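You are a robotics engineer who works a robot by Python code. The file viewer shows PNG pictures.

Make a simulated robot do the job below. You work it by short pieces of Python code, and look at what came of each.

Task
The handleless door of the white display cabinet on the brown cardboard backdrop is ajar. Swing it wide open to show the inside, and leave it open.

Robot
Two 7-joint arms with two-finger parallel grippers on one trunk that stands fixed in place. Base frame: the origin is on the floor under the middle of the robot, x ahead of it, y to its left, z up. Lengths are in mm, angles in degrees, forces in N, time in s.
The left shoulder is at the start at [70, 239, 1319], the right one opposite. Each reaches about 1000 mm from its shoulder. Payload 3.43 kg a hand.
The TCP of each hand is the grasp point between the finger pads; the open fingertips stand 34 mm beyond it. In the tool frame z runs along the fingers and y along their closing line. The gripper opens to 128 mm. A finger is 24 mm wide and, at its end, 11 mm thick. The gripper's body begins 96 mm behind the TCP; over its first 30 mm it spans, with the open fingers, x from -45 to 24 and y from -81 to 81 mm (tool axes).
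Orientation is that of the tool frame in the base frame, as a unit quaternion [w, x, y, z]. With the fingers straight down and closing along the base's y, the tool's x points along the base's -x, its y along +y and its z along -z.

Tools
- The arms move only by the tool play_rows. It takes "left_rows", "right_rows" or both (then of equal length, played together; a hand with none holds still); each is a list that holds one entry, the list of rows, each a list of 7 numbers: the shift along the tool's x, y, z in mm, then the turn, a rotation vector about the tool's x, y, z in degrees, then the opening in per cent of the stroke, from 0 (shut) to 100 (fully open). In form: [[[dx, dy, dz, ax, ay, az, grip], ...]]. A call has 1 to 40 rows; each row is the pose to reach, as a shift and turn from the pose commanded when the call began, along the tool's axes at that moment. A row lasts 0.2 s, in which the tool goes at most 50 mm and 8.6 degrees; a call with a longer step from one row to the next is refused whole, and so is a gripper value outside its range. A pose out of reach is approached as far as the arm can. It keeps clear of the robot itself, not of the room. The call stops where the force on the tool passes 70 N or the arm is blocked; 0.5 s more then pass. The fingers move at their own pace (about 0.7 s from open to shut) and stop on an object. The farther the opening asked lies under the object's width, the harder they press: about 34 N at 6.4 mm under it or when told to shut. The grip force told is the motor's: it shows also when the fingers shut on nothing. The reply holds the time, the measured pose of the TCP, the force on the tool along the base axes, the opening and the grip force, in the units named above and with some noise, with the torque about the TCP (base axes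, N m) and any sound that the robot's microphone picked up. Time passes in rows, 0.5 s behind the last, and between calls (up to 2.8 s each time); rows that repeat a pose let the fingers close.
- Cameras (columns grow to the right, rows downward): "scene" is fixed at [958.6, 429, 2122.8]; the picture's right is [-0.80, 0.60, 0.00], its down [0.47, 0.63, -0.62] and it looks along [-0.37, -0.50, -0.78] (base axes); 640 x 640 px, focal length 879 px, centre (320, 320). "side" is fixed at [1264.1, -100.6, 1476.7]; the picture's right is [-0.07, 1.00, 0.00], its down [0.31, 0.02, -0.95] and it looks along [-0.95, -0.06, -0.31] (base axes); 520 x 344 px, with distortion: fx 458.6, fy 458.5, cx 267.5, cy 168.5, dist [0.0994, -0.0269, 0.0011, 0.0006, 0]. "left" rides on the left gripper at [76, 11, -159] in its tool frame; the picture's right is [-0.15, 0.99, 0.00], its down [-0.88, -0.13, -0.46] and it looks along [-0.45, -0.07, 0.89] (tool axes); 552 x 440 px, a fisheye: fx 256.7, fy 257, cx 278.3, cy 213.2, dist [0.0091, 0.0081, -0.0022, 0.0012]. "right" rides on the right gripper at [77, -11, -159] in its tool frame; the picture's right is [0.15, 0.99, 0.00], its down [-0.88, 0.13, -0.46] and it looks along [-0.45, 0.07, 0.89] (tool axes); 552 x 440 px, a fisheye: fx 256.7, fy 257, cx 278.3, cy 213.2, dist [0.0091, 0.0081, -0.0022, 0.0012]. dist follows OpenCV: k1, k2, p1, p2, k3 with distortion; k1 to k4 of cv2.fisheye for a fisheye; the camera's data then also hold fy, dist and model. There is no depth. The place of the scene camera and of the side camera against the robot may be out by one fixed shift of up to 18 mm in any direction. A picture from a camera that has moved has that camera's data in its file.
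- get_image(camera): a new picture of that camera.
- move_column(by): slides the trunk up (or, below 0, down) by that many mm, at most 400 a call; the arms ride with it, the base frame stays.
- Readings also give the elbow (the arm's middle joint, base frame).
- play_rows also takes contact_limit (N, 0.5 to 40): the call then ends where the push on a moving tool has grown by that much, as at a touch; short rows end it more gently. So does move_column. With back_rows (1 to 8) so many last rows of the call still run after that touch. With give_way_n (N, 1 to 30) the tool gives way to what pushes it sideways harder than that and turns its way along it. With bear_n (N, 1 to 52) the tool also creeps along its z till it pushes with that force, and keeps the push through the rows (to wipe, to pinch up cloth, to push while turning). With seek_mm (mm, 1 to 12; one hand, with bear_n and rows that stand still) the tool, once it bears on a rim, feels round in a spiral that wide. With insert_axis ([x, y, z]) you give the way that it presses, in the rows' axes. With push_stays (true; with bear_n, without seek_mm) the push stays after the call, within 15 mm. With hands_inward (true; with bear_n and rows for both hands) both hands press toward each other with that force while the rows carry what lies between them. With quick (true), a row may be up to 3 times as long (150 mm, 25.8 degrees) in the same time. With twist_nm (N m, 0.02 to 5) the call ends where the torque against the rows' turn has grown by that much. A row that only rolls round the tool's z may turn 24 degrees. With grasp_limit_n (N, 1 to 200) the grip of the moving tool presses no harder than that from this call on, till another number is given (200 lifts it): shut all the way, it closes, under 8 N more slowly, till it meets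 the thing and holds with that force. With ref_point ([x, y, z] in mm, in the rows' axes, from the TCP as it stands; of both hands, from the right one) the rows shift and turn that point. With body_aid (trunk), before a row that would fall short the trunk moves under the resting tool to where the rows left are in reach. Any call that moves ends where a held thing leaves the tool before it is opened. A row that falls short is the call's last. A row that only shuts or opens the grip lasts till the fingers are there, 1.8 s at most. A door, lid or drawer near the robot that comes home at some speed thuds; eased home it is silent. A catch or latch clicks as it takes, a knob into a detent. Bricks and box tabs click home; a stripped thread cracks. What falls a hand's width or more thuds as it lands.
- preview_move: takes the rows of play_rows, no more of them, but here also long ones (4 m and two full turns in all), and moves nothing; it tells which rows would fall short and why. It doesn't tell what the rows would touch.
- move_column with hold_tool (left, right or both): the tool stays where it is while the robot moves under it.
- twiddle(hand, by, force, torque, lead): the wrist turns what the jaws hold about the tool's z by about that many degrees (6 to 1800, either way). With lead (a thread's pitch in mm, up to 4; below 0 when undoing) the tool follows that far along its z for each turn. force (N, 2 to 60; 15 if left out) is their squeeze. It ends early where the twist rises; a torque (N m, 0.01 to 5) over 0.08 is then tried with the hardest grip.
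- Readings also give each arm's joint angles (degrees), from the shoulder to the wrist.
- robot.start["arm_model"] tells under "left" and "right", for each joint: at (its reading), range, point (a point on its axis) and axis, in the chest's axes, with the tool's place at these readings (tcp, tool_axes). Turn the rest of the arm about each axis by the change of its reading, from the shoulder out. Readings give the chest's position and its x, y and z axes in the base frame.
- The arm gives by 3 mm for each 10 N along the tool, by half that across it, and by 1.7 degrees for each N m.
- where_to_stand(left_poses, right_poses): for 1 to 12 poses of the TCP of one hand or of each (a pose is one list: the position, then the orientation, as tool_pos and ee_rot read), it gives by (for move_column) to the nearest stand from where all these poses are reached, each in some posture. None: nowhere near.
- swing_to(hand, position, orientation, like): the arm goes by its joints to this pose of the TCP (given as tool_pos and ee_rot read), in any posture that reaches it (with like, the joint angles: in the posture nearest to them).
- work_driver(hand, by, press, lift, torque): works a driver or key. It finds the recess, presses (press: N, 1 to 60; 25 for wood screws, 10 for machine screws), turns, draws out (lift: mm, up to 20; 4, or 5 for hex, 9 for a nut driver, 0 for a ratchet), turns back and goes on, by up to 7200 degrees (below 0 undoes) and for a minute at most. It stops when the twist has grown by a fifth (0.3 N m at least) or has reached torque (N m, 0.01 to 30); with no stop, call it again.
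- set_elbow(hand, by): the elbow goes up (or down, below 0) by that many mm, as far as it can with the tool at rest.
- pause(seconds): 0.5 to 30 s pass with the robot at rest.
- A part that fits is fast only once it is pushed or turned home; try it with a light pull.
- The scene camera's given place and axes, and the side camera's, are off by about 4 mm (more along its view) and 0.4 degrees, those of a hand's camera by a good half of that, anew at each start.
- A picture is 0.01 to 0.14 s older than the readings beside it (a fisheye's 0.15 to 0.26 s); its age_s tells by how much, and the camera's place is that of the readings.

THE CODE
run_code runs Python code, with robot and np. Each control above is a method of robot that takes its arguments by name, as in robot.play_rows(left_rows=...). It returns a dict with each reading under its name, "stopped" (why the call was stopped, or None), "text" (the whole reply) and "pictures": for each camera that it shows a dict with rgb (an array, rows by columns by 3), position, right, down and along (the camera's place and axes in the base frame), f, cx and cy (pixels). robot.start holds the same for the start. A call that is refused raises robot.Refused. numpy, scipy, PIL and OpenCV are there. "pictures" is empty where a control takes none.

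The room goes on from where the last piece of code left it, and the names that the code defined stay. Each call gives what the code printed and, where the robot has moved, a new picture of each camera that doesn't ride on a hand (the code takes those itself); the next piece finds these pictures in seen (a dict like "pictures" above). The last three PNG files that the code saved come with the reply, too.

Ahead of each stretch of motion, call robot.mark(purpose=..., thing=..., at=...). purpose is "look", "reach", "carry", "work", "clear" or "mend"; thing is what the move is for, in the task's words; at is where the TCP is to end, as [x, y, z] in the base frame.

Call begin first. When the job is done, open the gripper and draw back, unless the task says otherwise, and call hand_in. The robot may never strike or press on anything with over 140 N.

Request:
begin()

```text
The code runs in /workdir/runs/start0.
time_s: 0.0
left_tool_pos: [633.3, 98.4, 1303.4]
left_ee_rot: [0.0, -0.001, 1.0, 0.0]
left_wrist_force: [0.2, -0.2, 0.2]
left_wrist_torque: [-0.01, 0.03, 0.01]
left_opening: 127.9
left_grasp_force: 0.1
left_joint angles: [115.1, 22.8, -95.5, 83.6, -67.7, 96.8, -118.9]
left_elbow: [439.4, 375.8, 1487.6]
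right_tool_pos: [424.5, -305.0, 1287.9]
right_ee_rot: [-0.001, 0.001, 1.0, 0.0]
right_wrist_force: [-0.6, 0.3, 0.5]
right_wrist_torque: [0.0, -0.02, 0.05]
right_opening: 128.0
right_grasp_force: 0.0
right_joint angles: [103.4, 59.1, -67.8, 126.4, -63.1, 111.8, -106.0]
right_elbow: [309.1, -592.4, 1387.7]
trunk travel left (down, up): [-799.0, 141.0]
chest position: [5.7, -1.8, 1317.6]
chest axes: [[1.0, 0.0, -0.004], [0.0, 1.0, 0.001], [0.004, -0.001, 1.0]]
at 0 s; pictures: scene, side
```

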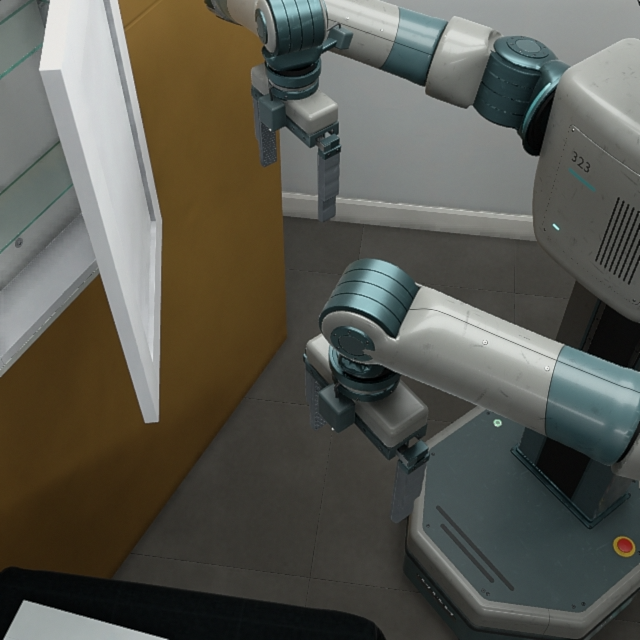

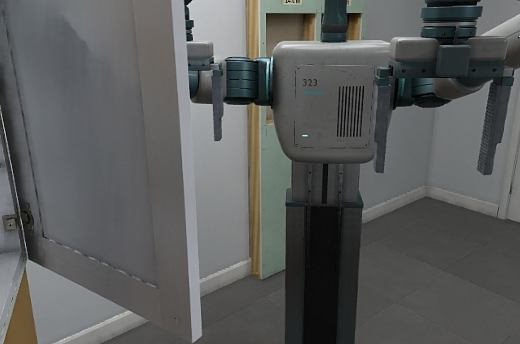

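```python
from PIL import Image
import json
print(robot.start.keys())
P={}
for c in ['scene','side','left','right']:
    r=robot.get_image(camera=c)
    p=r['pictures'][c]; P[c]=p
    print(c,{k:v for k,v in p.items() if k!='rgb'})
    im=Image.fromarray(p['rgb']); im.resize((im.width*2,im.height*2),Image.LANCZOS).save(f'{c}0.png')
print(robot.start['arm_model'])
```

```text
dict_keys(['stopped', 'text', 'time_s', 'left_tool_pos', 'left_ee_rot', 'left_wrist_force', 'left_wrist_torque', 'left_opening', 'left_grasp_force', 'left_joint angles', 'left_elbow', 'right_tool_pos', 'right_ee_rot', 'right_wrist_force', 'right_wrist_torque', 'right_opening', 'right_grasp_force', 'right_joint angles', 'right_elbow', 'trunk travel left (down, up)', 'chest position', 'chest axes', 'pictures', 'arm_model'])
scene {'position': array([ 958.6,  429. , 2122.8]), 'right': array([-0.7989,  0.6015,  0.    ]), 'down': array([ 0.4706,  0.6251, -0.6227]), 'along': array([-0.3745, -0.4975, -0.7825]), 'f': 879.2, 'cx': 320.0, 'cy': 320.0, 'age_s': 0.119}
side {'position': array([1264.1, -100.6, 1476.7]), 'right': array([-0.0665,  0.9978,  0.    ]), 'down': array([ 0.3094,  0.0206, -0.9507]), 'along': array([-0.9486, -0.0632, -0.31  ]), 'f': 458.6, 'cx': 267.5, 'cy': 168.5, 'fy': 458.5, 'dist': array([ 0.0994, -0.0269,  0.0011,  0.0006,  0.    ]), 'model': 'radial', 'age_s': 0.124}
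left {'position': array([ 558.8,  108.7, 1463.1]), 'right': array([0.1463, 0.9892, 0.0026]), 'down': array([ 0.8813, -0.1316,  0.454 ]), 'along': array([ 0.4494, -0.0641, -0.8911]), 'f': 256.7, 'cx': 278.3, 'cy': 213.2, 'fy': 257.0, 'dist': array([ 0.0091,  0.0081, -0.0022,  0.0012]), 'model': 'fisheye', 'age_s': 0.233}
right {'position': array([ 348.3, -315.9, 1446. ]), 'right': array([-0.1455,  0.9894,  0.0023]), 'down': array([0.8814, 0.1286, 0.4546]), 'along': array([ 0.4495,  0.0681, -0.8907]), 'f': 256.7, 'cx': 278.3, 'cy': 213.2, 'fy': 257.0, 'dist': array([ 0.0091,  0.0081, -0.0022,  0.0012]), 'model': 'fisheye', 'age_s': 0.204}
{'left': {'at': [115.06, 22.81, -95.48, 83.59, -67.7, 96.79, -118.92], 'range': [[-66.0, 170.0], [-23.0, 147.0], [-147.0, 147.0], [2.0, 144.0], [-164.0, 164.0], [-115.0, 115.0], [-172.0, 172.0]], 'point': [[64.7, 164.6, 0.5], [64.7, 240.7, 0.4], [171.9, 290.6, 50.9], [434.5, 377.0, 171.5], [511.9, 299.4, 197.2], [621.8, 100.6, 225.3], [622.2, 100.6, 170.3]], 'axis': [[0.0, -1.0, 0.001], [-0.4271, 0.0009, 0.9042], [-0.8335, -0.3881, -0.3933], [0.3917, 0.0871, -0.916], [-0.4803, 0.8685, -0.1228], [0.8747, 0.4846, 0.0058], [-0.0073, 0.0013, 1.0]], 'slides': [False, False, False, False, False, False, False], 'tcp': [623.5, 100.3, -10.7], 'tool_axes': [[-1.0, -0.0012, -0.0073], [-0.0012, 1.0, -0.0013], [0.0073, -0.0013, -1.0]]}, 'right': {'at': [103.37, 59.06, -67.83, 126.39, -63.07, 111.8, -105.96], 'range': [[-66.0, 170.0], [-23.0, 147.0], [-147.0, 147.0], [2.0, 144.0], [-164.0, 164.0], [-115.0, 115.0], [-172.0, 172.0]], 'point': [[64.7, -162.0, 0.8], [64.7, -238.1, 0.9], [129.0, -348.4, 16.5], [301.1, -590.0, 71.1], [354.8, -507.1, 125.2], [412.8, -302.9, 210.5], [413.2, -302.9, 155.5]], 'axis': [[0.0, -1.0, 0.001], [0.2351, -0.001, -0.972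], [0.4997, -0.8576, 0.1217], [-0.5324, -0.1932, 0.8242], [0.2536, 0.8925, 0.373], [-0.9612, 0.2759, -0.0066], [0.0069, 0.0, -1.0]], 'slides': [False, False, False, False, False, False, False], 'tcp': [414.5, -302.9, -25.5], 'tool_axes': [[-1.0, 0.0009, -0.0069], [0.0009, 1.0, 0.0], [0.0069, 0.0, -1.0]]}}
at 0 s; pictures: side0.png, left0.png, right0.png
```

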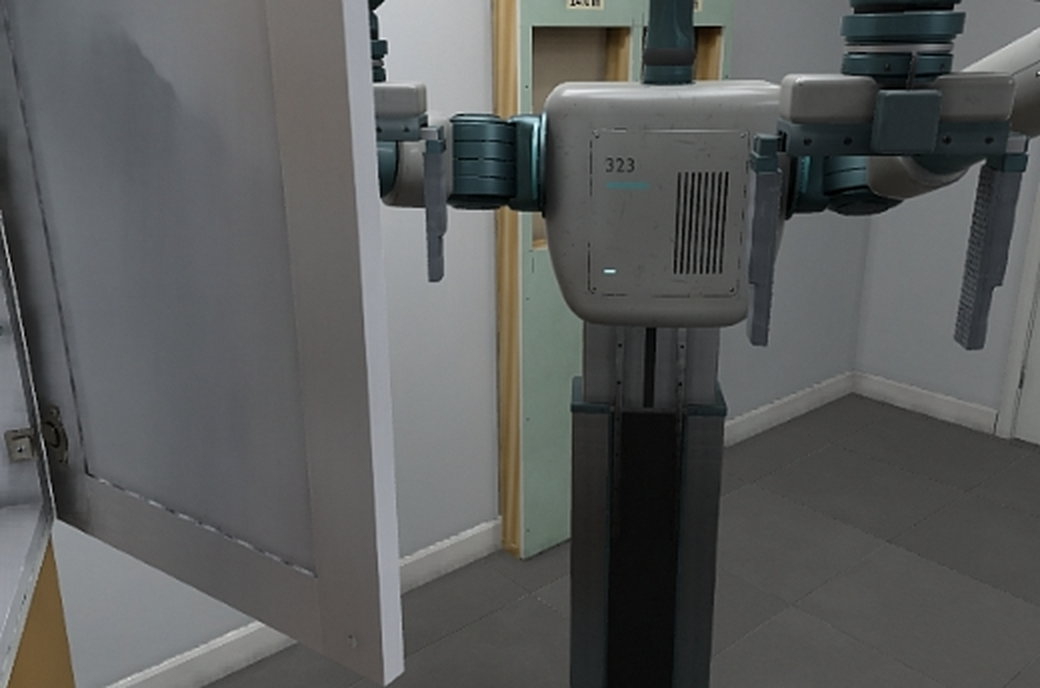

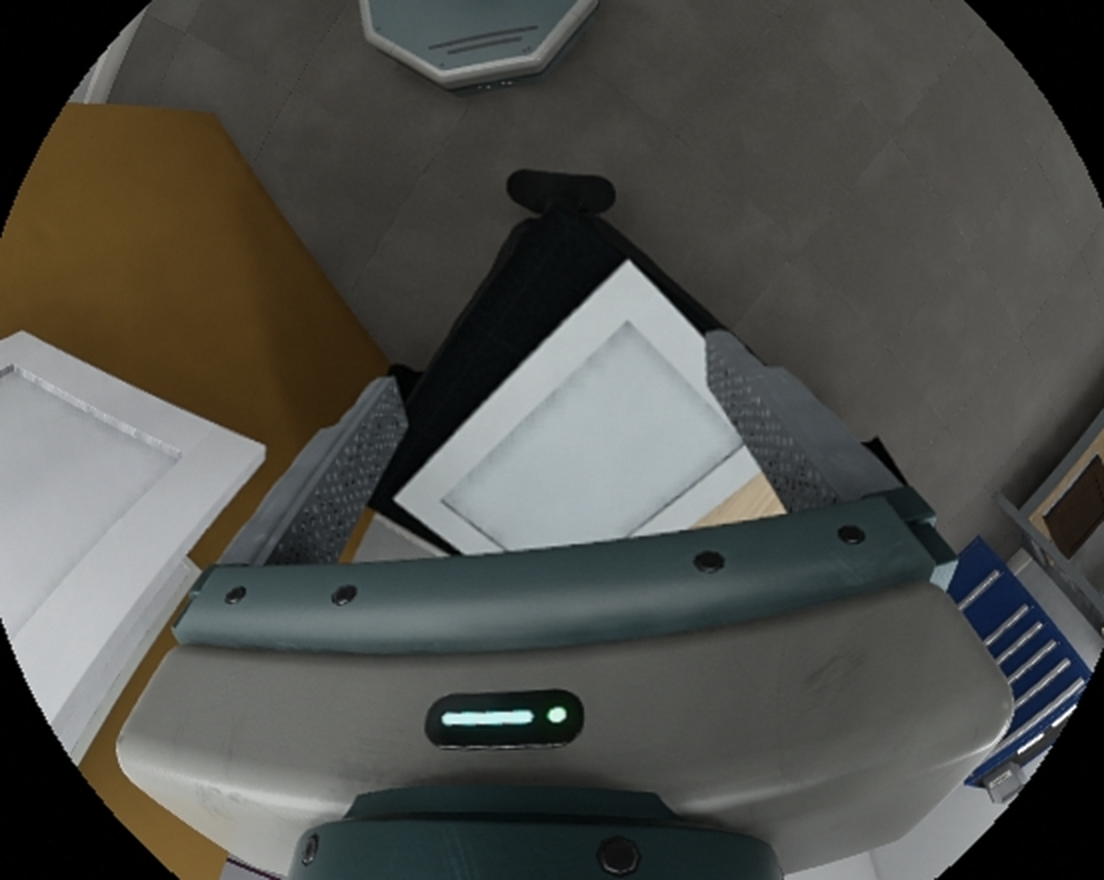

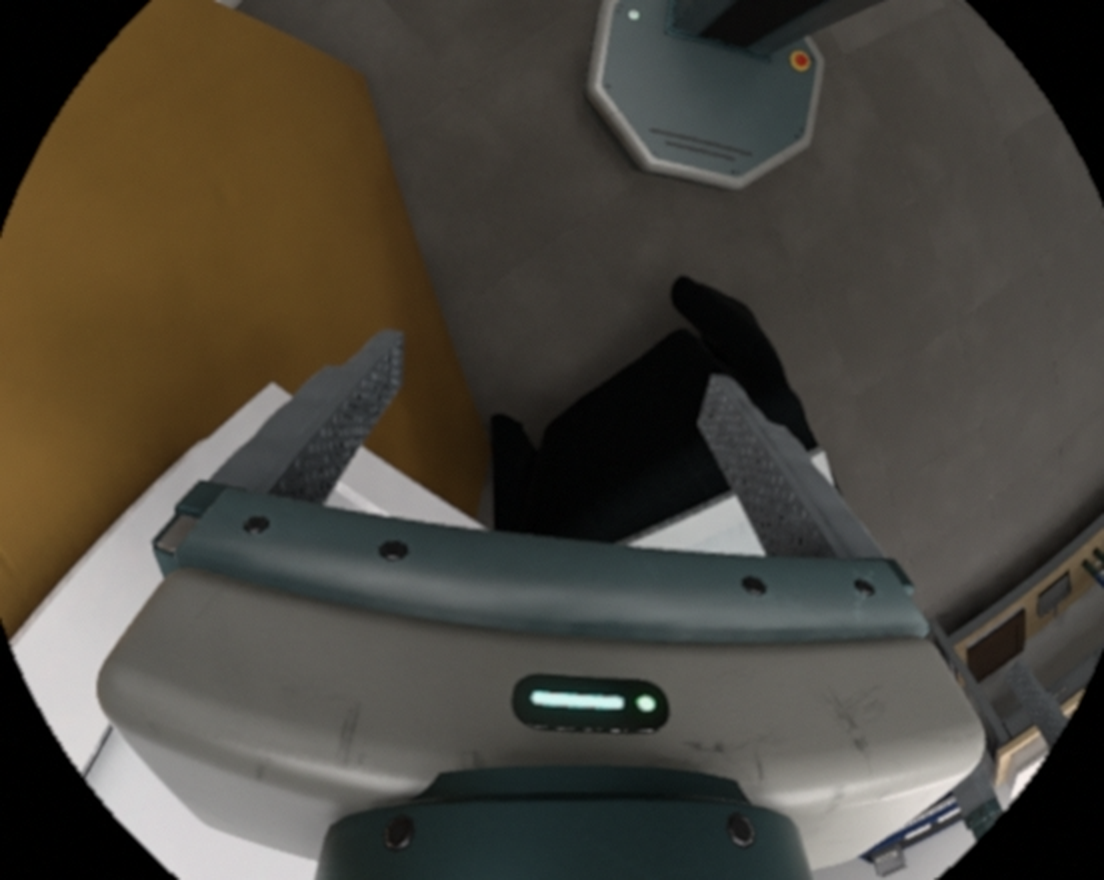

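View /workdir/runs/start0/scene0.png

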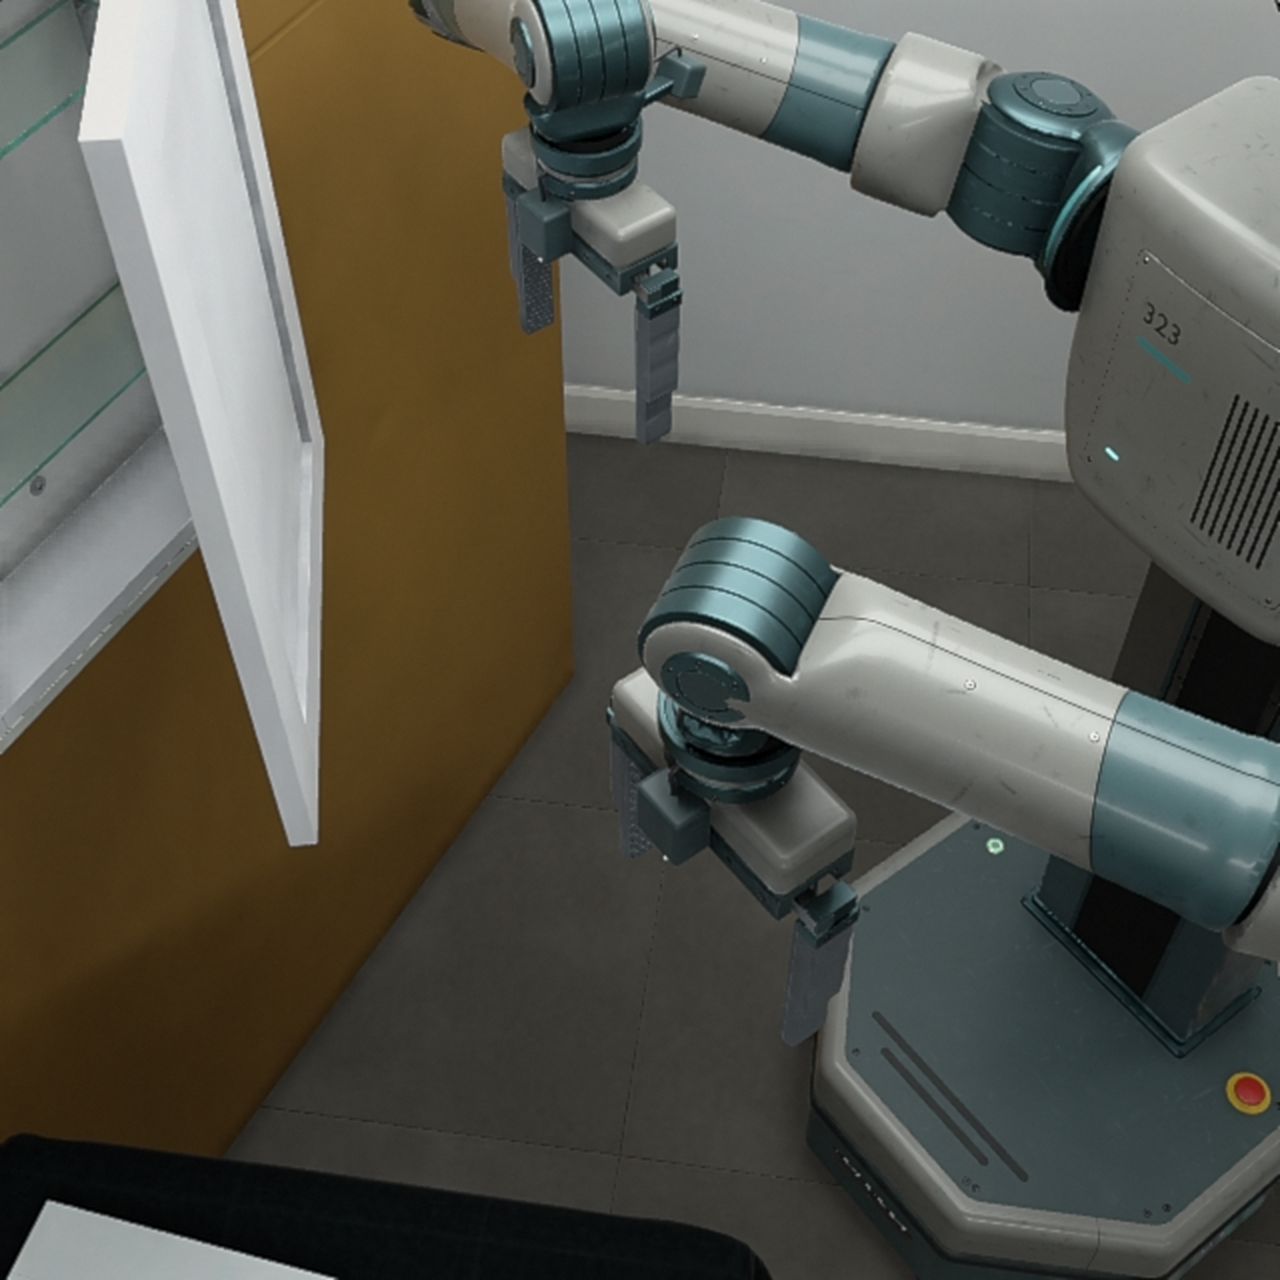

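```python
import cv2
from scipy.spatial.transform import Rotation as R
def ray(p,u,v):
    K=np.array([[p['f'],0,p['cx']],[0,p.get('fy',p['f']),p['cy']],[0,0,1.]])
    pt=np.array([[[u,v]]],float)
    m=p.get('model')
    if m=='fisheye':
        xd=(u-p['cx'])/p['f']; yd=(v-p['cy'])/p['fy']; td=np.hypot(xd,yd); k=p['dist']; t=td
        for _ in range(50): t=td/(1+k[0]*t**2+k[1]*t**4+k[2]*t**6+k[3]*t**8)
        d=np.array([np.sin(t)*xd/td,np.sin(t)*yd/td,np.cos(t)])
    elif m=='radial':
        x,y=cv2.undistortPoints(pt,K,p['dist'])[0,0]; d=np.array([x,y,1])
    else: d=np.array([(u-p['cx'])/p['f'],(v-p['cy'])/p['f'],1])
    w=d[0]*p['right']+d[1]*p['down']+d[2]*p['along']
    return np.array(p['position']),w/np.linalg.norm(w)
def proj(p,X):
    d=np.array(X,float)-p['position']; c=np.array([d@p['right'],d@p['down'],d@p['along']])
    m=p.get('model')
    if m=='fisheye':
        r=np.hypot(c[0],c[1]); t=np.arctan2(r,c[2]); k=p['dist']; td=t*(1+k[0]*t**2+k[1]*t**4+k[2]*t**6+k[3]*t**8)
        return np.array([p['cx']+p['f']*td*c[0]/r,p['cy']+p['fy']*td*c[1]/r])
    K=np.array([[p['f'],0,p['cx']],[0,p.get('fy',p['f']),p['cy']],[0,0,1.]])
    return cv2.projectPoints(c[None],np.zeros(3),np.zeros(3),K,p.get('dist',np.zeros(5)))[0][0,0]
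def tri(obs,s=2,PP=None):
    PP=PP or P
    A=np.zeros((3,3));b=np.zeros(3);rs=[]
    for c,u,v in obs:
        o,d=ray(PP[c],(u+.5)/s-.5,(v+.5)/s-.5); M=np.eye(3)-np.outer(d,d);A+=M;b+=M@o;rs.append((o,M))
    X=np.linalg.solve(A,b)
    return X.round(1),[round(float(np.linalg.norm(M@(X-o))),1) for o,M in rs]
def onz(c,u,v,z,s=2,PP=None):
    PP=PP or P
    o,d=ray(PP[c],(u+.5)/s-.5,(v+.5)/s-.5); return (o+d*(z-o[2])/d[2]).round(1)
print('free outer',tri([('scene',317,843),('side',404,672),('left',265,446)]))
print('free inner',tri([('scene',289,845),('side',386,686),('left',264,461)]))
print('hinge outer',tri([('scene',324,440),('left',22,331),('right',274,382)]))
print('hinge outer hands',tri([('left',22,331),('right',274,382)]))
# fingertips check
for h in ['left','right']:
    t=np.array(robot.start[h+'_tool_pos'])
    for sy in (-1,1):
        X=t+[0,sy*69.5,-34]
        print(h,sy,[(c,(proj(P[c],X)*2).round()) for c in ['scene','side']])
```

```text
free outer (array([ 742.3, -225.2, 1062.9]), [9.7, 2.6, 10.5])
free inner (array([ 758.7, -234. , 1064.2]), [10.4, 2.9, 11.0])
hinge outer (array([ 537.1, -554.9, 1063.6]), [17.6, 6.5, 11.7])
hinge outer hands (array([ 534.6, -542.4, 1063.1]), [1.1, 1.1])
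left -1 [('scene', array([674., 868.])), ('side', array([777., 344.]))]
left 1 [('scene', array([ 837., 1051.])), ('side', array([985., 348.]))]
right -1 [('scene', array([562., 348.])), ('side', array([308., 281.]))]
right 1 [('scene', array([679., 457.])), ('side', array([452., 284.]))]
at 0 s; pictures: none, as the robot has not moved
```

```python
from scipy.optimize import least_squares
L=np.array(robot.start['left_tool_pos']);Rr=np.array(robot.start['right_tool_pos'])
known=[('scene',L+[0,-69.5,-34],(637,853)),('side',L+[0,-69.5,-34],(759,345)),('scene',L+[0,69.5,-34],(797,1038)),('side',L+[0,69.5,-34],(969,347)),
('scene',Rr+[0,-69.5,-34],(538,327)),('scene',Rr+[0,69.5,-34],(654,436)),('side',Rr+[0,69.5,-34],(436,280))]
def adj(c,x):
    p=dict(P[c]); i=3 if c=='scene' else 9
    p['position']=P[c]['position']+x[:3]+x[i:i+3]
    Q=R.from_rotvec(np.radians(x[i+3:i+6]))
    for k in ['right','down','along']: p[k]=Q.apply(P[c][k])
    return p
pts=[[('scene',317,843),('side',404,672),('left',265,446)],[('scene',289,845),('side',386,686),('left',264,461)],[('scene',324,440),('left',22,331),('right',274,382)]]
def res(x):
    C=dict(P);C['scene']=adj('scene',x);C['side']=adj('side',x)
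    r=[]
    for c,X,uv in known: r+=list(((proj(C[c],X)+.5)*2-.5-uv)/2)
    for i,o in enumerate(pts):
        for c,u,v in o: r+=list(((proj(C[c],x[15+3*i:18+3*i])+.5)*2-.5-[u,v])/(2 if c in('scene','side') else 3))
    r+=list(x[:3]/15)+list(x[3:6]/3)+list(x[6:9]/.3)+list(x[9:12]/3)+list(x[12:15]/.3)
    return np.array(r)
x0=np.r_[np.zeros(15),742,-225,1063,758,-234,1064,535,-542,1063]
s=least_squares(res,x0);print(s.x.round(1),s.fun.round(1))
xc=s.x
C=dict(P);C['scene']=adj('scene',xc);C['side']=adj('side',xc)
z0=xc[17]
print('side hinge inner',onz('side',55,518,z0,PP=C))
print('cab bottom front',onz('scene',0,752,z0,PP=C),onz('scene',198,547,z0,PP=C),onz('side',50,525,z0,PP=C),onz('side',8,686,z0,PP=C))
print('cab bottom back',onz('scene',0,580,z0+18,PP=C),onz('scene',162,428,z0+18,PP=C))
print('backdrop floor',onz('scene',573,678,0,PP=C),onz('scene',225,1153,0,PP=C),onz('left',215,114,0,PP=C),onz('left',390,365,0,PP=C),onz('right',365,73,0,PP=C),onz('right',480,440,0,PP=C))
for z in (1600,1650,1700,1750): print(z,onz('scene',122,139,z,PP=C),onz('scene',79,139,z,PP=C))
```

```text
[-1.5700e+01  1.1200e+01 -5.9000e+00 -2.6000e+00 -1.5000e+00 -1.6000e+00
  5.0000e-01 -1.0000e-01  4.0000e-01  2.0000e+00  1.9000e+00  1.4000e+00
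  2.0000e-01 -1.0000e-01 -1.0000e-01  7.3540e+02 -2.0770e+02  1.0662e+03
  7.5190e+02 -2.1620e+02  1.0680e+03  5.3350e+02 -5.4230e+02  1.0658e+03] [ 0.6 -0.9  0.1 -1.   0.3 -0.7  0.8  0.5 -0.2  0.2 -0.4  1.2 -1.   0.9
 -0.4  0.   0.1 -0.1  0.2 -0.6 -0.1  0.1 -0.1 -0.1  0.  -0.2  0.2  0.5
 -0.5 -0.3 -0.7  0.3 -1.   0.7 -0.4 -0.9 -0.5 -0.5  1.8 -0.4  1.2  0.7
  0.6  0.5  0.5 -0.2 -0.4]
side hinge inner [ 547.2 -551.9 1066.2]
cab bottom front [ 879.9 -409.3 1066.2] [ 673.1 -499.8 1066.2] [ 559.  -549.3 1066.2] [ 758.6 -459.7 1066.2]
cab bottom back [ 814.9 -543.4 1084.2] [ 640.4 -616.9 1084.2]
backdrop floor [  71.7 -886.8    0. ] [ 844.7 -541.6    0. ] [  74.4 -879.1    0. ] [1005.  -481.4    0. ] [  73.5 -887.5    0. ] [1160.9 -444.7    0. ]
1600 [ 716.5 -274.7 1600. ] [ 733.  -286.9 1600. ]
1650 [ 738.2 -205.5 1650. ] [ 753.1 -216.5 1650. ]
1700 [ 759.9 -136.3 1700. ] [ 773.3 -146.1 1700. ]
1750 [ 781.7  -67.1 1750. ] [ 793.4  -75.7 1750. ]
at 0 s; pictures: none, as the robot has not moved
```

```python
print('wall',onz('scene',570,433,0,PP=C),onz('scene',1070,483,0,PP=C))
print('box far side',onz('right',230,8,0,PP=C),onz('left',100,104,0,PP=C))
print('chest led',tri([('scene',1111,454),('side',610,271)],PP=C))
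print('chest screw',tri([('scene',1146,259),('side',596,135)],PP=C))
print('table panel corner',tri([('scene',48,1200),('left',394,498)],PP=C))
AM=robot.start['arm_model']
def fk(h,q,cp=None,ca=None):
    m=AM[h]; cp=np.array(cp if cp is not None else robot.start['chest position']); ca=np.array(ca if ca is not None else robot.start['chest axes'])
    pts=np.array(m['point']+[m['tcp']],float); ax=np.array(m['axis'],float); T=np.array(m['tool_axes'],float)
    for i in range(7):
        Q=R.from_rotvec(ax[i]/np.linalg.norm(ax[i])*np.radians(q[i]-m['at'][i]))
        pts[i+1:]=Q.apply(pts[i+1:]-pts[i])+pts[i]
        if i<6: ax[i+1:]=Q.apply(ax[i+1:])
        T=Q.apply(T)
    return pts@ca+cp,T@ca
print(fk('right',robot.start['right_joint angles'])[0].round())
print(fk('left',robot.start['left_joint angles'])[0].round())
def rot(q): return R.from_quat([q[1],q[2],q[3],q[0]])
def quat(r): x,y,z,w=r.as_quat(); return [float(w),float(x),float(y),float(z)]
def row(p0,r0,p,r,g): return [float(v) for v in np.r_[r0.inv().apply(np.array(p,float)-p0),np.degrees((r0.inv()*r).as_rotvec()),g]]
RR0=rot(robot.start['right_ee_rot']);RL0=rot(robot.start['left_ee_rot'])
r=robot.preview_move(right_rows=[[row(Rr,RR0,[120,-520,950],RR0,100)]]);print(r)
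```

```text
wall [ -221.2 -1310.      0. ] [-816.8 -728.6    0. ]
box far side [ -171.1 -1378.1     0. ] [ -180.9 -1382.3     0. ]
chest led (array([ 134.9,  -67.9, 1197.2]), [2.5, 2.5])
chest screw (array([ 131.2,  -88.7, 1361.4]), [1.7, 1.7])
table panel corner (array([1008.6, -239.8,  758.3]), [1.0, 1.0])
[[  70. -164. 1318.]
 [  70. -240. 1318.]
 [ 135. -350. 1333.]
 [ 307. -592. 1387.]
 [ 361. -509. 1441.]
 [ 419. -305. 1526.]
 [ 419. -305. 1471.]
 [ 420. -305. 1290.]]
[[  70.  163. 1318.]
 [  70.  239. 1318.]
 [ 178.  289. 1368.]
 [ 441.  375. 1488.]
 [ 518.  297. 1513.]
 [ 628.   98. 1541.]
 [ 628.   99. 1486.]
 [ 629.   99. 1305.]]
{'stopped': None, 'text': 'right hand would fall short: row 1 (row 1: joint 4 at its end (1 is at the shoulder); short by 351.0 mm and 0.0 degrees; another posture of the arm reaches the last pose; with body_aid the robot looks for a place from which the rows are in reach)', 'right hand would fall short': 'row 1 (row 1: joint 4 at its end (1 is at the shoulder); short by 351.0 mm and 0.0 degrees; another posture of the arm reaches the last pose; with body_aid the robot looks for a place from which the rows are in reach)', 'pictures': {}}
at 0 s; pictures: scene, side
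```

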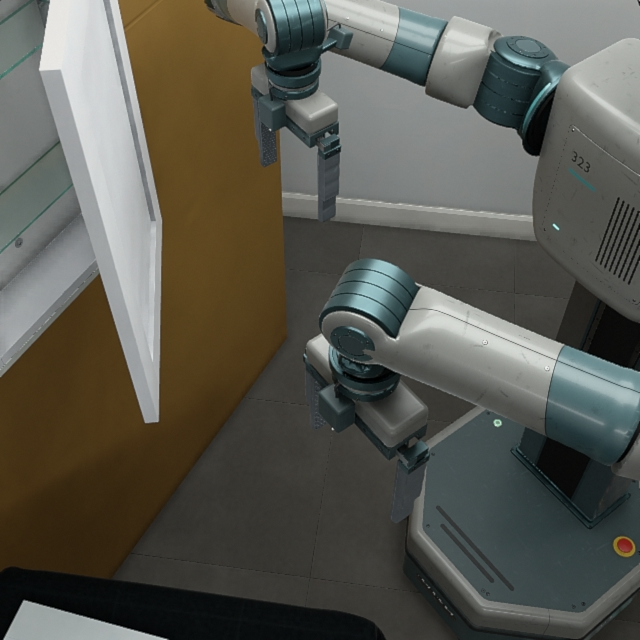

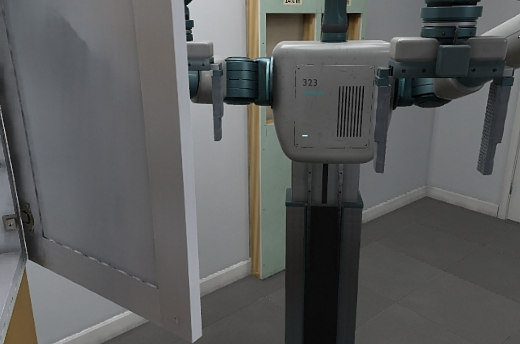

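```python
from scipy.spatial.transform import Slerp
H=np.array([548.,-553.]); W=393.7; TH0=58.8; CAB=23.6; ZT=1285.
def ori(psi,tilt=25):
    return R.from_euler('z',psi,degrees=True)*R.from_euler('x',-(90-tilt),degrees=True)*R.from_matrix(np.diag([-1.,1,-1]))
print(ori(10).as_matrix().T.round(2))
def push_pose(th,gap=0,H=H,W=W):
    psi=np.interp(th,[TH0,144],[10,-20]); r=ori(psi)
    u=np.array([np.cos(np.radians(th)),np.sin(np.radians(th))])
    f=np.array([np.sin(np.radians(psi)),-np.cos(np.radians(psi))]); sx=np.array([-f[1],f[0]])
    rel=th-(90+psi)
    tipc=H+W*u+30*f if rel<0 else H+(W-30)*u
    tip=tipc+sx*(11+gap)
    return np.r_[tip-f*33,ZT],r
for th in (TH0,70,80,90,104,114,124,134,144):
    p,r=push_pose(th); w=p-236*r.as_matrix()[:,2]
    print(th,p.round(),w.round(),np.linalg.norm(w-[70,239,1318]).round(),(p+r.apply([76,11,-159])).round())
pA,rA=push_pose(TH0,gap=22)
def approach(n):
    out=[];sl=Slerp([0,1],R.concatenate([RL0,rA])); c=pA+np.array([-20,150,5.])
    for i in range(1,n+1):
        t=i/n; s=t*t*(3-2*t); tr=min(1,t/0.85); sr=tr*tr*(3-2*tr)
        out.append(((1-s)**2*L+2*s*(1-s)*c+s*s*pA,sl(sr),100*(1-min(1,t/0.6))))
    return out
ap=approach(20)
rows=[row(L,RL0,*a) for a in ap]+[row(L,RL0,*push_pose(th),0) for th in np.linspace(TH0,144,18)]
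print(robot.preview_move(left_rows=[rows])['text'])
q=list(robot.start['right_joint angles']);q[0]=8
pts_,T=fk('right',q);print(pts_.round(),T.round(2))
```

```text
[[-0.98 -0.17  0.  ]
 [-0.07  0.42 -0.91]
 [ 0.16 -0.89 -0.42]]
58.8 [ 762. -211. 1285.] [ 7.250e+02 -1.000e+00  1.385e+03] 701.0 [ 662.  -78. 1342.]
70 [ 693. -179. 1285.] [ 671.   34. 1385.] 638.0 [ 602.  -39. 1342.]
80 [ 627. -162. 1285.] [ 618.   52. 1385.] 583.0 [ 545.  -17. 1342.]
90 [ 560. -156. 1285.] [ 563.   57. 1385.] 530.0 [ 486.   -6. 1342.]
104 [ 474. -168. 1285.] [ 496.   44. 1385.] 473.0 [ 414.  -13. 1342.]
114 [ 416. -190. 1285.] [ 451.   21. 1385.] 444.0 [ 366.  -31. 1342.]
124 [ 363. -222. 1285.] [ 411.  -13. 1385.] 429.0 [ 322.  -60. 1342.]
134 [ 315. -263. 1285.] [ 376.  -58. 1385.] 431.0 [ 285.  -99. 1342.]
144 [ 275. -312. 1285.] [ 349. -111. 1385.] 452.0 [ 255. -146. 1342.]
every row is in reach
[[  70. -164. 1318.]
 [  70. -240. 1318.]
 [  80. -350. 1253.]
 [ 117. -592. 1076.]
 [ 166. -509. 1017.]
 [ 245. -305.  951.]
 [ 190. -305.  956.]
 [  10. -305.  972.]] [[ 0.09  0.    1.  ]
 [ 0.    1.   -0.  ]
 [-1.    0.    0.09]]
at 0 s; pictures: scene, side
```

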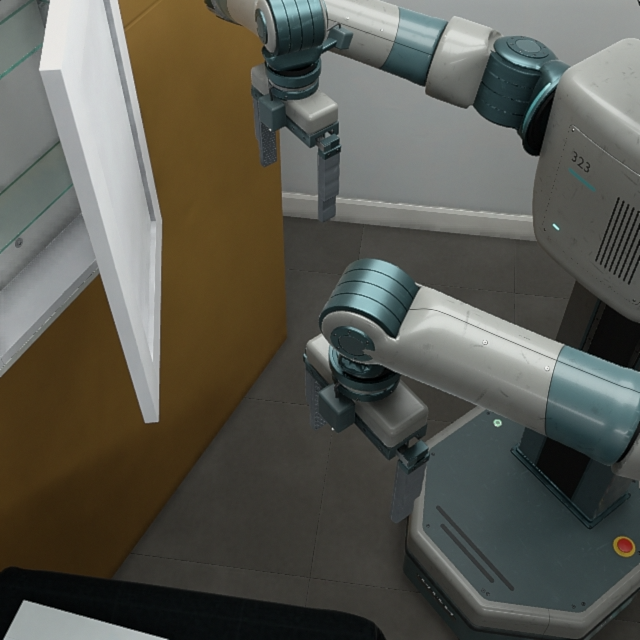

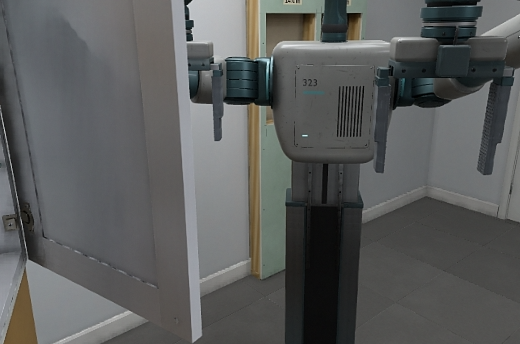

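```python
rp=R.from_matrix(T.T); pp=[float(v) for v in pts_[-1].round(1)]
robot.mark(purpose='clear',thing='swing of the cabinet door',at=pp)
r=robot.swing_to(hand='right',position=pp,orientation=quat(rp),like=[float(v) for v in q]);print(r['text'])
print(fk('right',r['right_joint angles'],r['chest position'],r['chest axes'])[0].round())
```

```text
time_s: 5.9
left_tool_pos: [633.1, 98.3, 1303.6]
left_ee_rot: [-0.001, -0.001, 1.0, 0.001]
left_wrist_force: [0.7, 1.2, -0.7]
left_wrist_torque: [0.01, 0.0, 0.0]
left_opening: 127.9
left_grasp_force: 0.0
left_joint angles: [115.0, 22.7, -95.5, 83.3, -67.7, 96.9, -119.1]
left_elbow: [442.6, 375.7, 1487.1]
right_tool_pos: [11.1, -305.1, 971.3]
right_ee_rot: [0.737, -0.002, -0.676, -0.002]
right_wrist_force: [-0.1, -0.8, 0.6]
right_wrist_torque: [-0.02, -0.04, 0.05]
right_opening: 128.0
right_grasp_force: 0.0
right_joint angles: [8.4, 59.4, -68.6, 126.8, -63.5, 111.1, -106.2]
right_elbow: [119.3, -591.3, 1077.8]
trunk travel left (down, up): [-799.0, 141.0]
chest position: [4.4, -1.6, 1318.3]
chest axes: [[1.0, 0.0, -0.0031], [0.0, 1.0, 0.001], [0.0031, -0.001, 1.0]]
[[  69. -164. 1319.]
 [  69. -240. 1319.]
 [  79. -350. 1254.]
 [ 117. -593. 1079.]
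 [ 165. -510. 1020.]
 [ 242. -305.  954.]
 [ 187. -305.  958.]
 [   7. -305.  973.]]
at 6 s; pictures: scene, side
```

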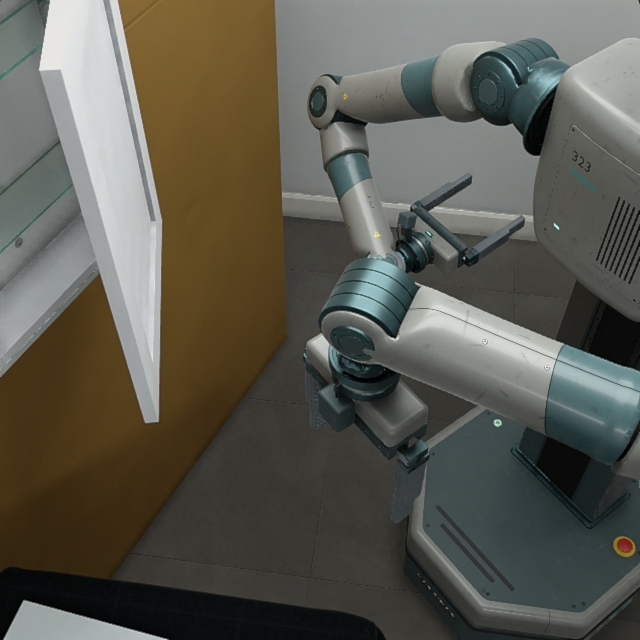

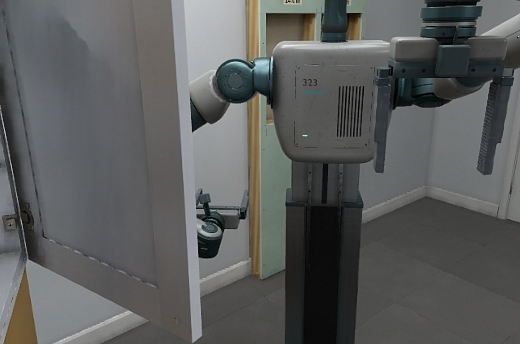

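```python
ap=approach(18)
cl=min(np.linalg.norm((p+r_.apply([sx,0,z]))[:2]-c) for p,r_,g in approach(100) for sx in(-12,12) for z in range(-90,35,4) for c in (np.array([751.9,-216.2]),np.array([735.4,-207.7])))
print('clearance',cl); assert cl>17
robot.mark(purpose='reach',thing='free edge of the cabinet door',at=[float(v) for v in pA.round(1)])
r=robot.play_rows(left_rows=[[row(L,RL0,*a) for a in ap]]);print(r['text'],pA,quat(rA))
def snap(tag,cams=('scene','side','left')):
    D={}
    for c in cams:
        p=robot.get_image(camera=c)['pictures'][c]
        if c in('scene','side'): p={**C[c],'rgb':p['rgb']}
        D[c]=p; im=Image.fromarray(p['rgb']); im.resize((im.width*2,im.height*2),Image.LANCZOS).save(f'{c}{tag}.png')
    return D
D1=snap(1,('left',))
```

```text
clearance 21.069720389257135
time_s: 10.6
left_tool_pos: [782.7, -207.5, 1283.5]
left_ee_rot: [0.046, -0.073, 0.841, -0.533]
left_wrist_force: [-0.5, -0.6, 1.1]
left_wrist_torque: [0.02, 0.03, -0.01]
left_opening: 0.3
left_grasp_force: 26.6
left_joint angles: [88.5, 2.9, -72.1, 53.0, -63.1, 49.2, -132.6]
left_elbow: [501.8, 232.8, 1316.1]
right_tool_pos: [10.6, -305.1, 971.5]
right_ee_rot: [0.737, -0.002, -0.676, -0.001]
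right_wrist_force: [0.5, 0.6, -0.1]
right_wrist_torque: [-0.01, 0.01, 0.02]
right_opening: 128.0
right_grasp_force: 0.1
right_joint angles: [8.3, 59.3, -68.7, 126.9, -63.5, 110.9, -106.0]
right_elbow: [117.1, -592.0, 1079.6]
left joints allow a turn about the tool's z of: [40.0, -350.0]
trunk travel left (down, up): [-799.0, 141.0]
chest position: [3.4, -2.9, 1318.7]
chest axes: [[1.0, 0.0, -0.0034], [0.0, 1.0, 0.0015], [0.0034, -0.0015, 1.0]] [ 783.92494491 -207.55827765 1285.        ] [0.04682874644349327, -0.07350640788684334, 0.8401820867347285, -0.5352550211218774]
at 11 s; pictures: scene, side, left1.png
```

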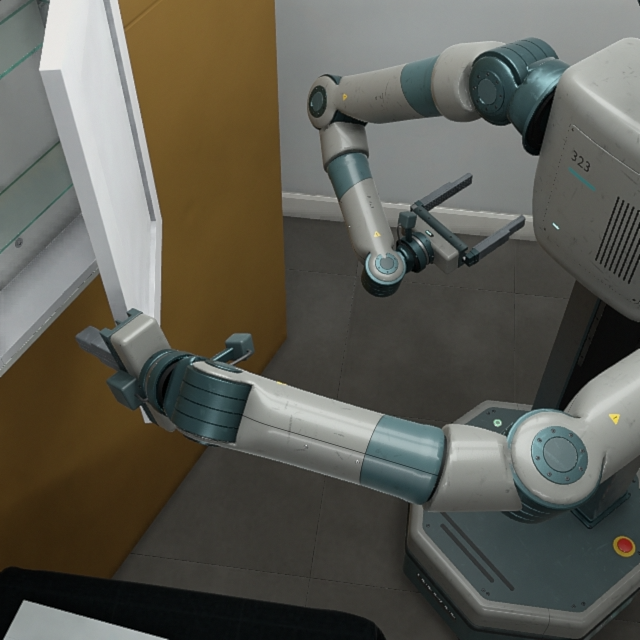

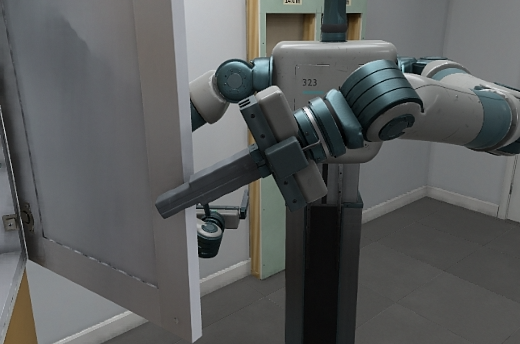

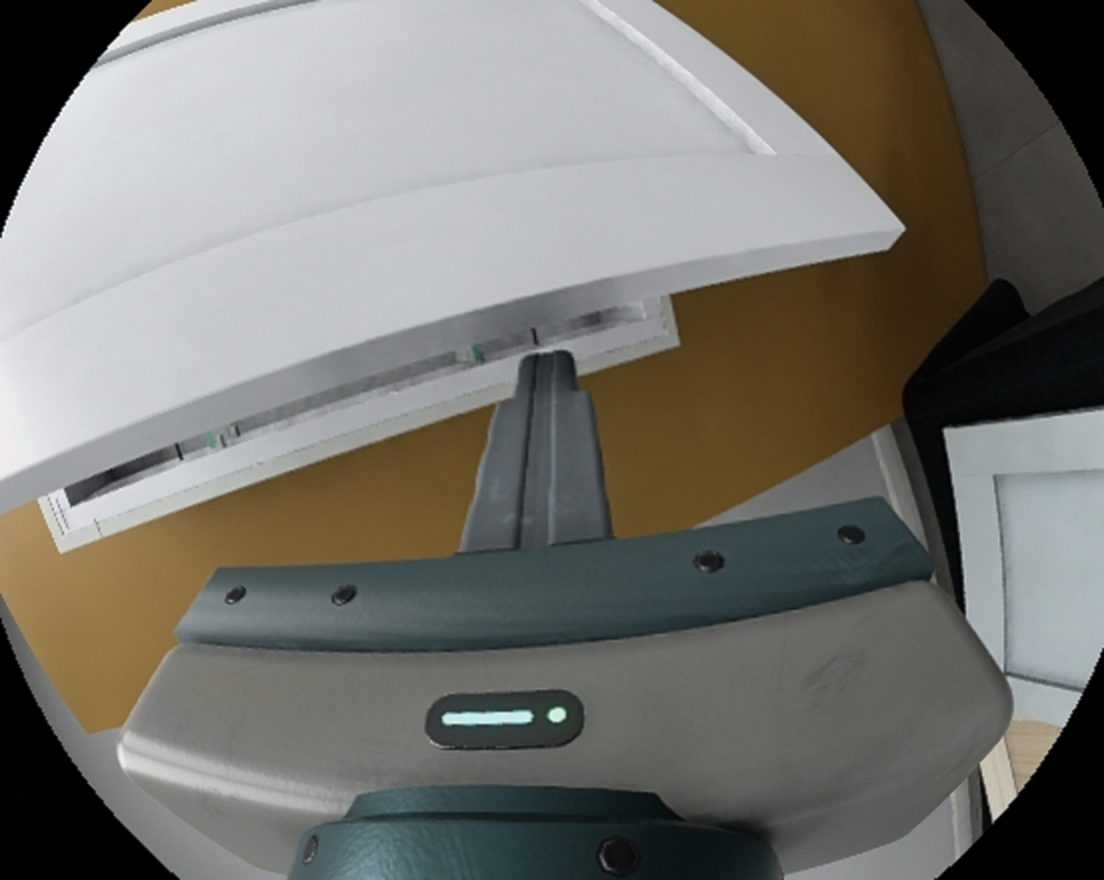

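```python
def along(poses,n,ease=True):
    Pp=np.array([p for p,_ in poses]); d=np.r_[0,np.cumsum(np.linalg.norm(np.diff(Pp,axis=0),axis=1))]
    sl=Slerp(d,R.concatenate([r_ for _,r_ in poses])); out=[]
    for i in range(1,n+1):
        t=i/n; s=min(d[-1],(t*t*(3-2*t) if ease else t)*d[-1])
        out.append((np.array([np.interp(s,d,Pp[:,k]) for k in range(3)]),sl(s)))
    return out
path=along([(pA,rA)]+[push_pose(th) for th in np.linspace(TH0,102,40)],26)
robot.mark(purpose='work',thing='door of the white display cabinet',at=[float(v) for v in path[-1][0].round(1)])
r=robot.play_rows(left_rows=[[row(pA,rA,p,r_,0) for p,r_ in path]]);print(r['text'],path[-1][0])
pB,rB=path[-1]
D2=snap(2)
```

```text
time_s: 16.3
left_tool_pos: [484.0, -164.9, 1283.8]
left_ee_rot: [-0.022, 0.037, 0.843, -0.536]
left_wrist_force: [0.4, 0.2, 0.0]
left_wrist_torque: [-0.05, 0.04, -0.01]
left_opening: 0.3
left_grasp_force: 26.4
left_joint angles: [94.0, 24.2, -84.0, 114.7, -76.5, 30.6, -97.9]
left_elbow: [475.6, 387.7, 1352.4]
right_tool_pos: [10.7, -305.2, 971.5]
right_ee_rot: [0.737, -0.001, -0.676, -0.001]
right_wrist_force: [0.1, -1.0, 0.6]
right_wrist_torque: [0.02, 0.01, -0.01]
right_opening: 128.0
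right_grasp_force: 0.1
right_joint angles: [8.4, 59.3, -68.6, 126.7, -63.6, 111.1, -106.2]
right_elbow: [119.8, -590.7, 1077.5]
left joints allow a turn about the tool's z of: [70.0, -360.0]
trunk travel left (down, up): [-799.0, 141.0]
chest position: [4.2, -1.8, 1319.3]
chest axes: [[1.0, 0.0, -0.0029], [0.0, 1.0, 0.0011], [0.0029, -0.0011, 1.0]] [ 486.33438822 -165.38323396 1285.        ]
at 16 s; pictures: scene, side, scene2.png, side2.png, left2.png
```

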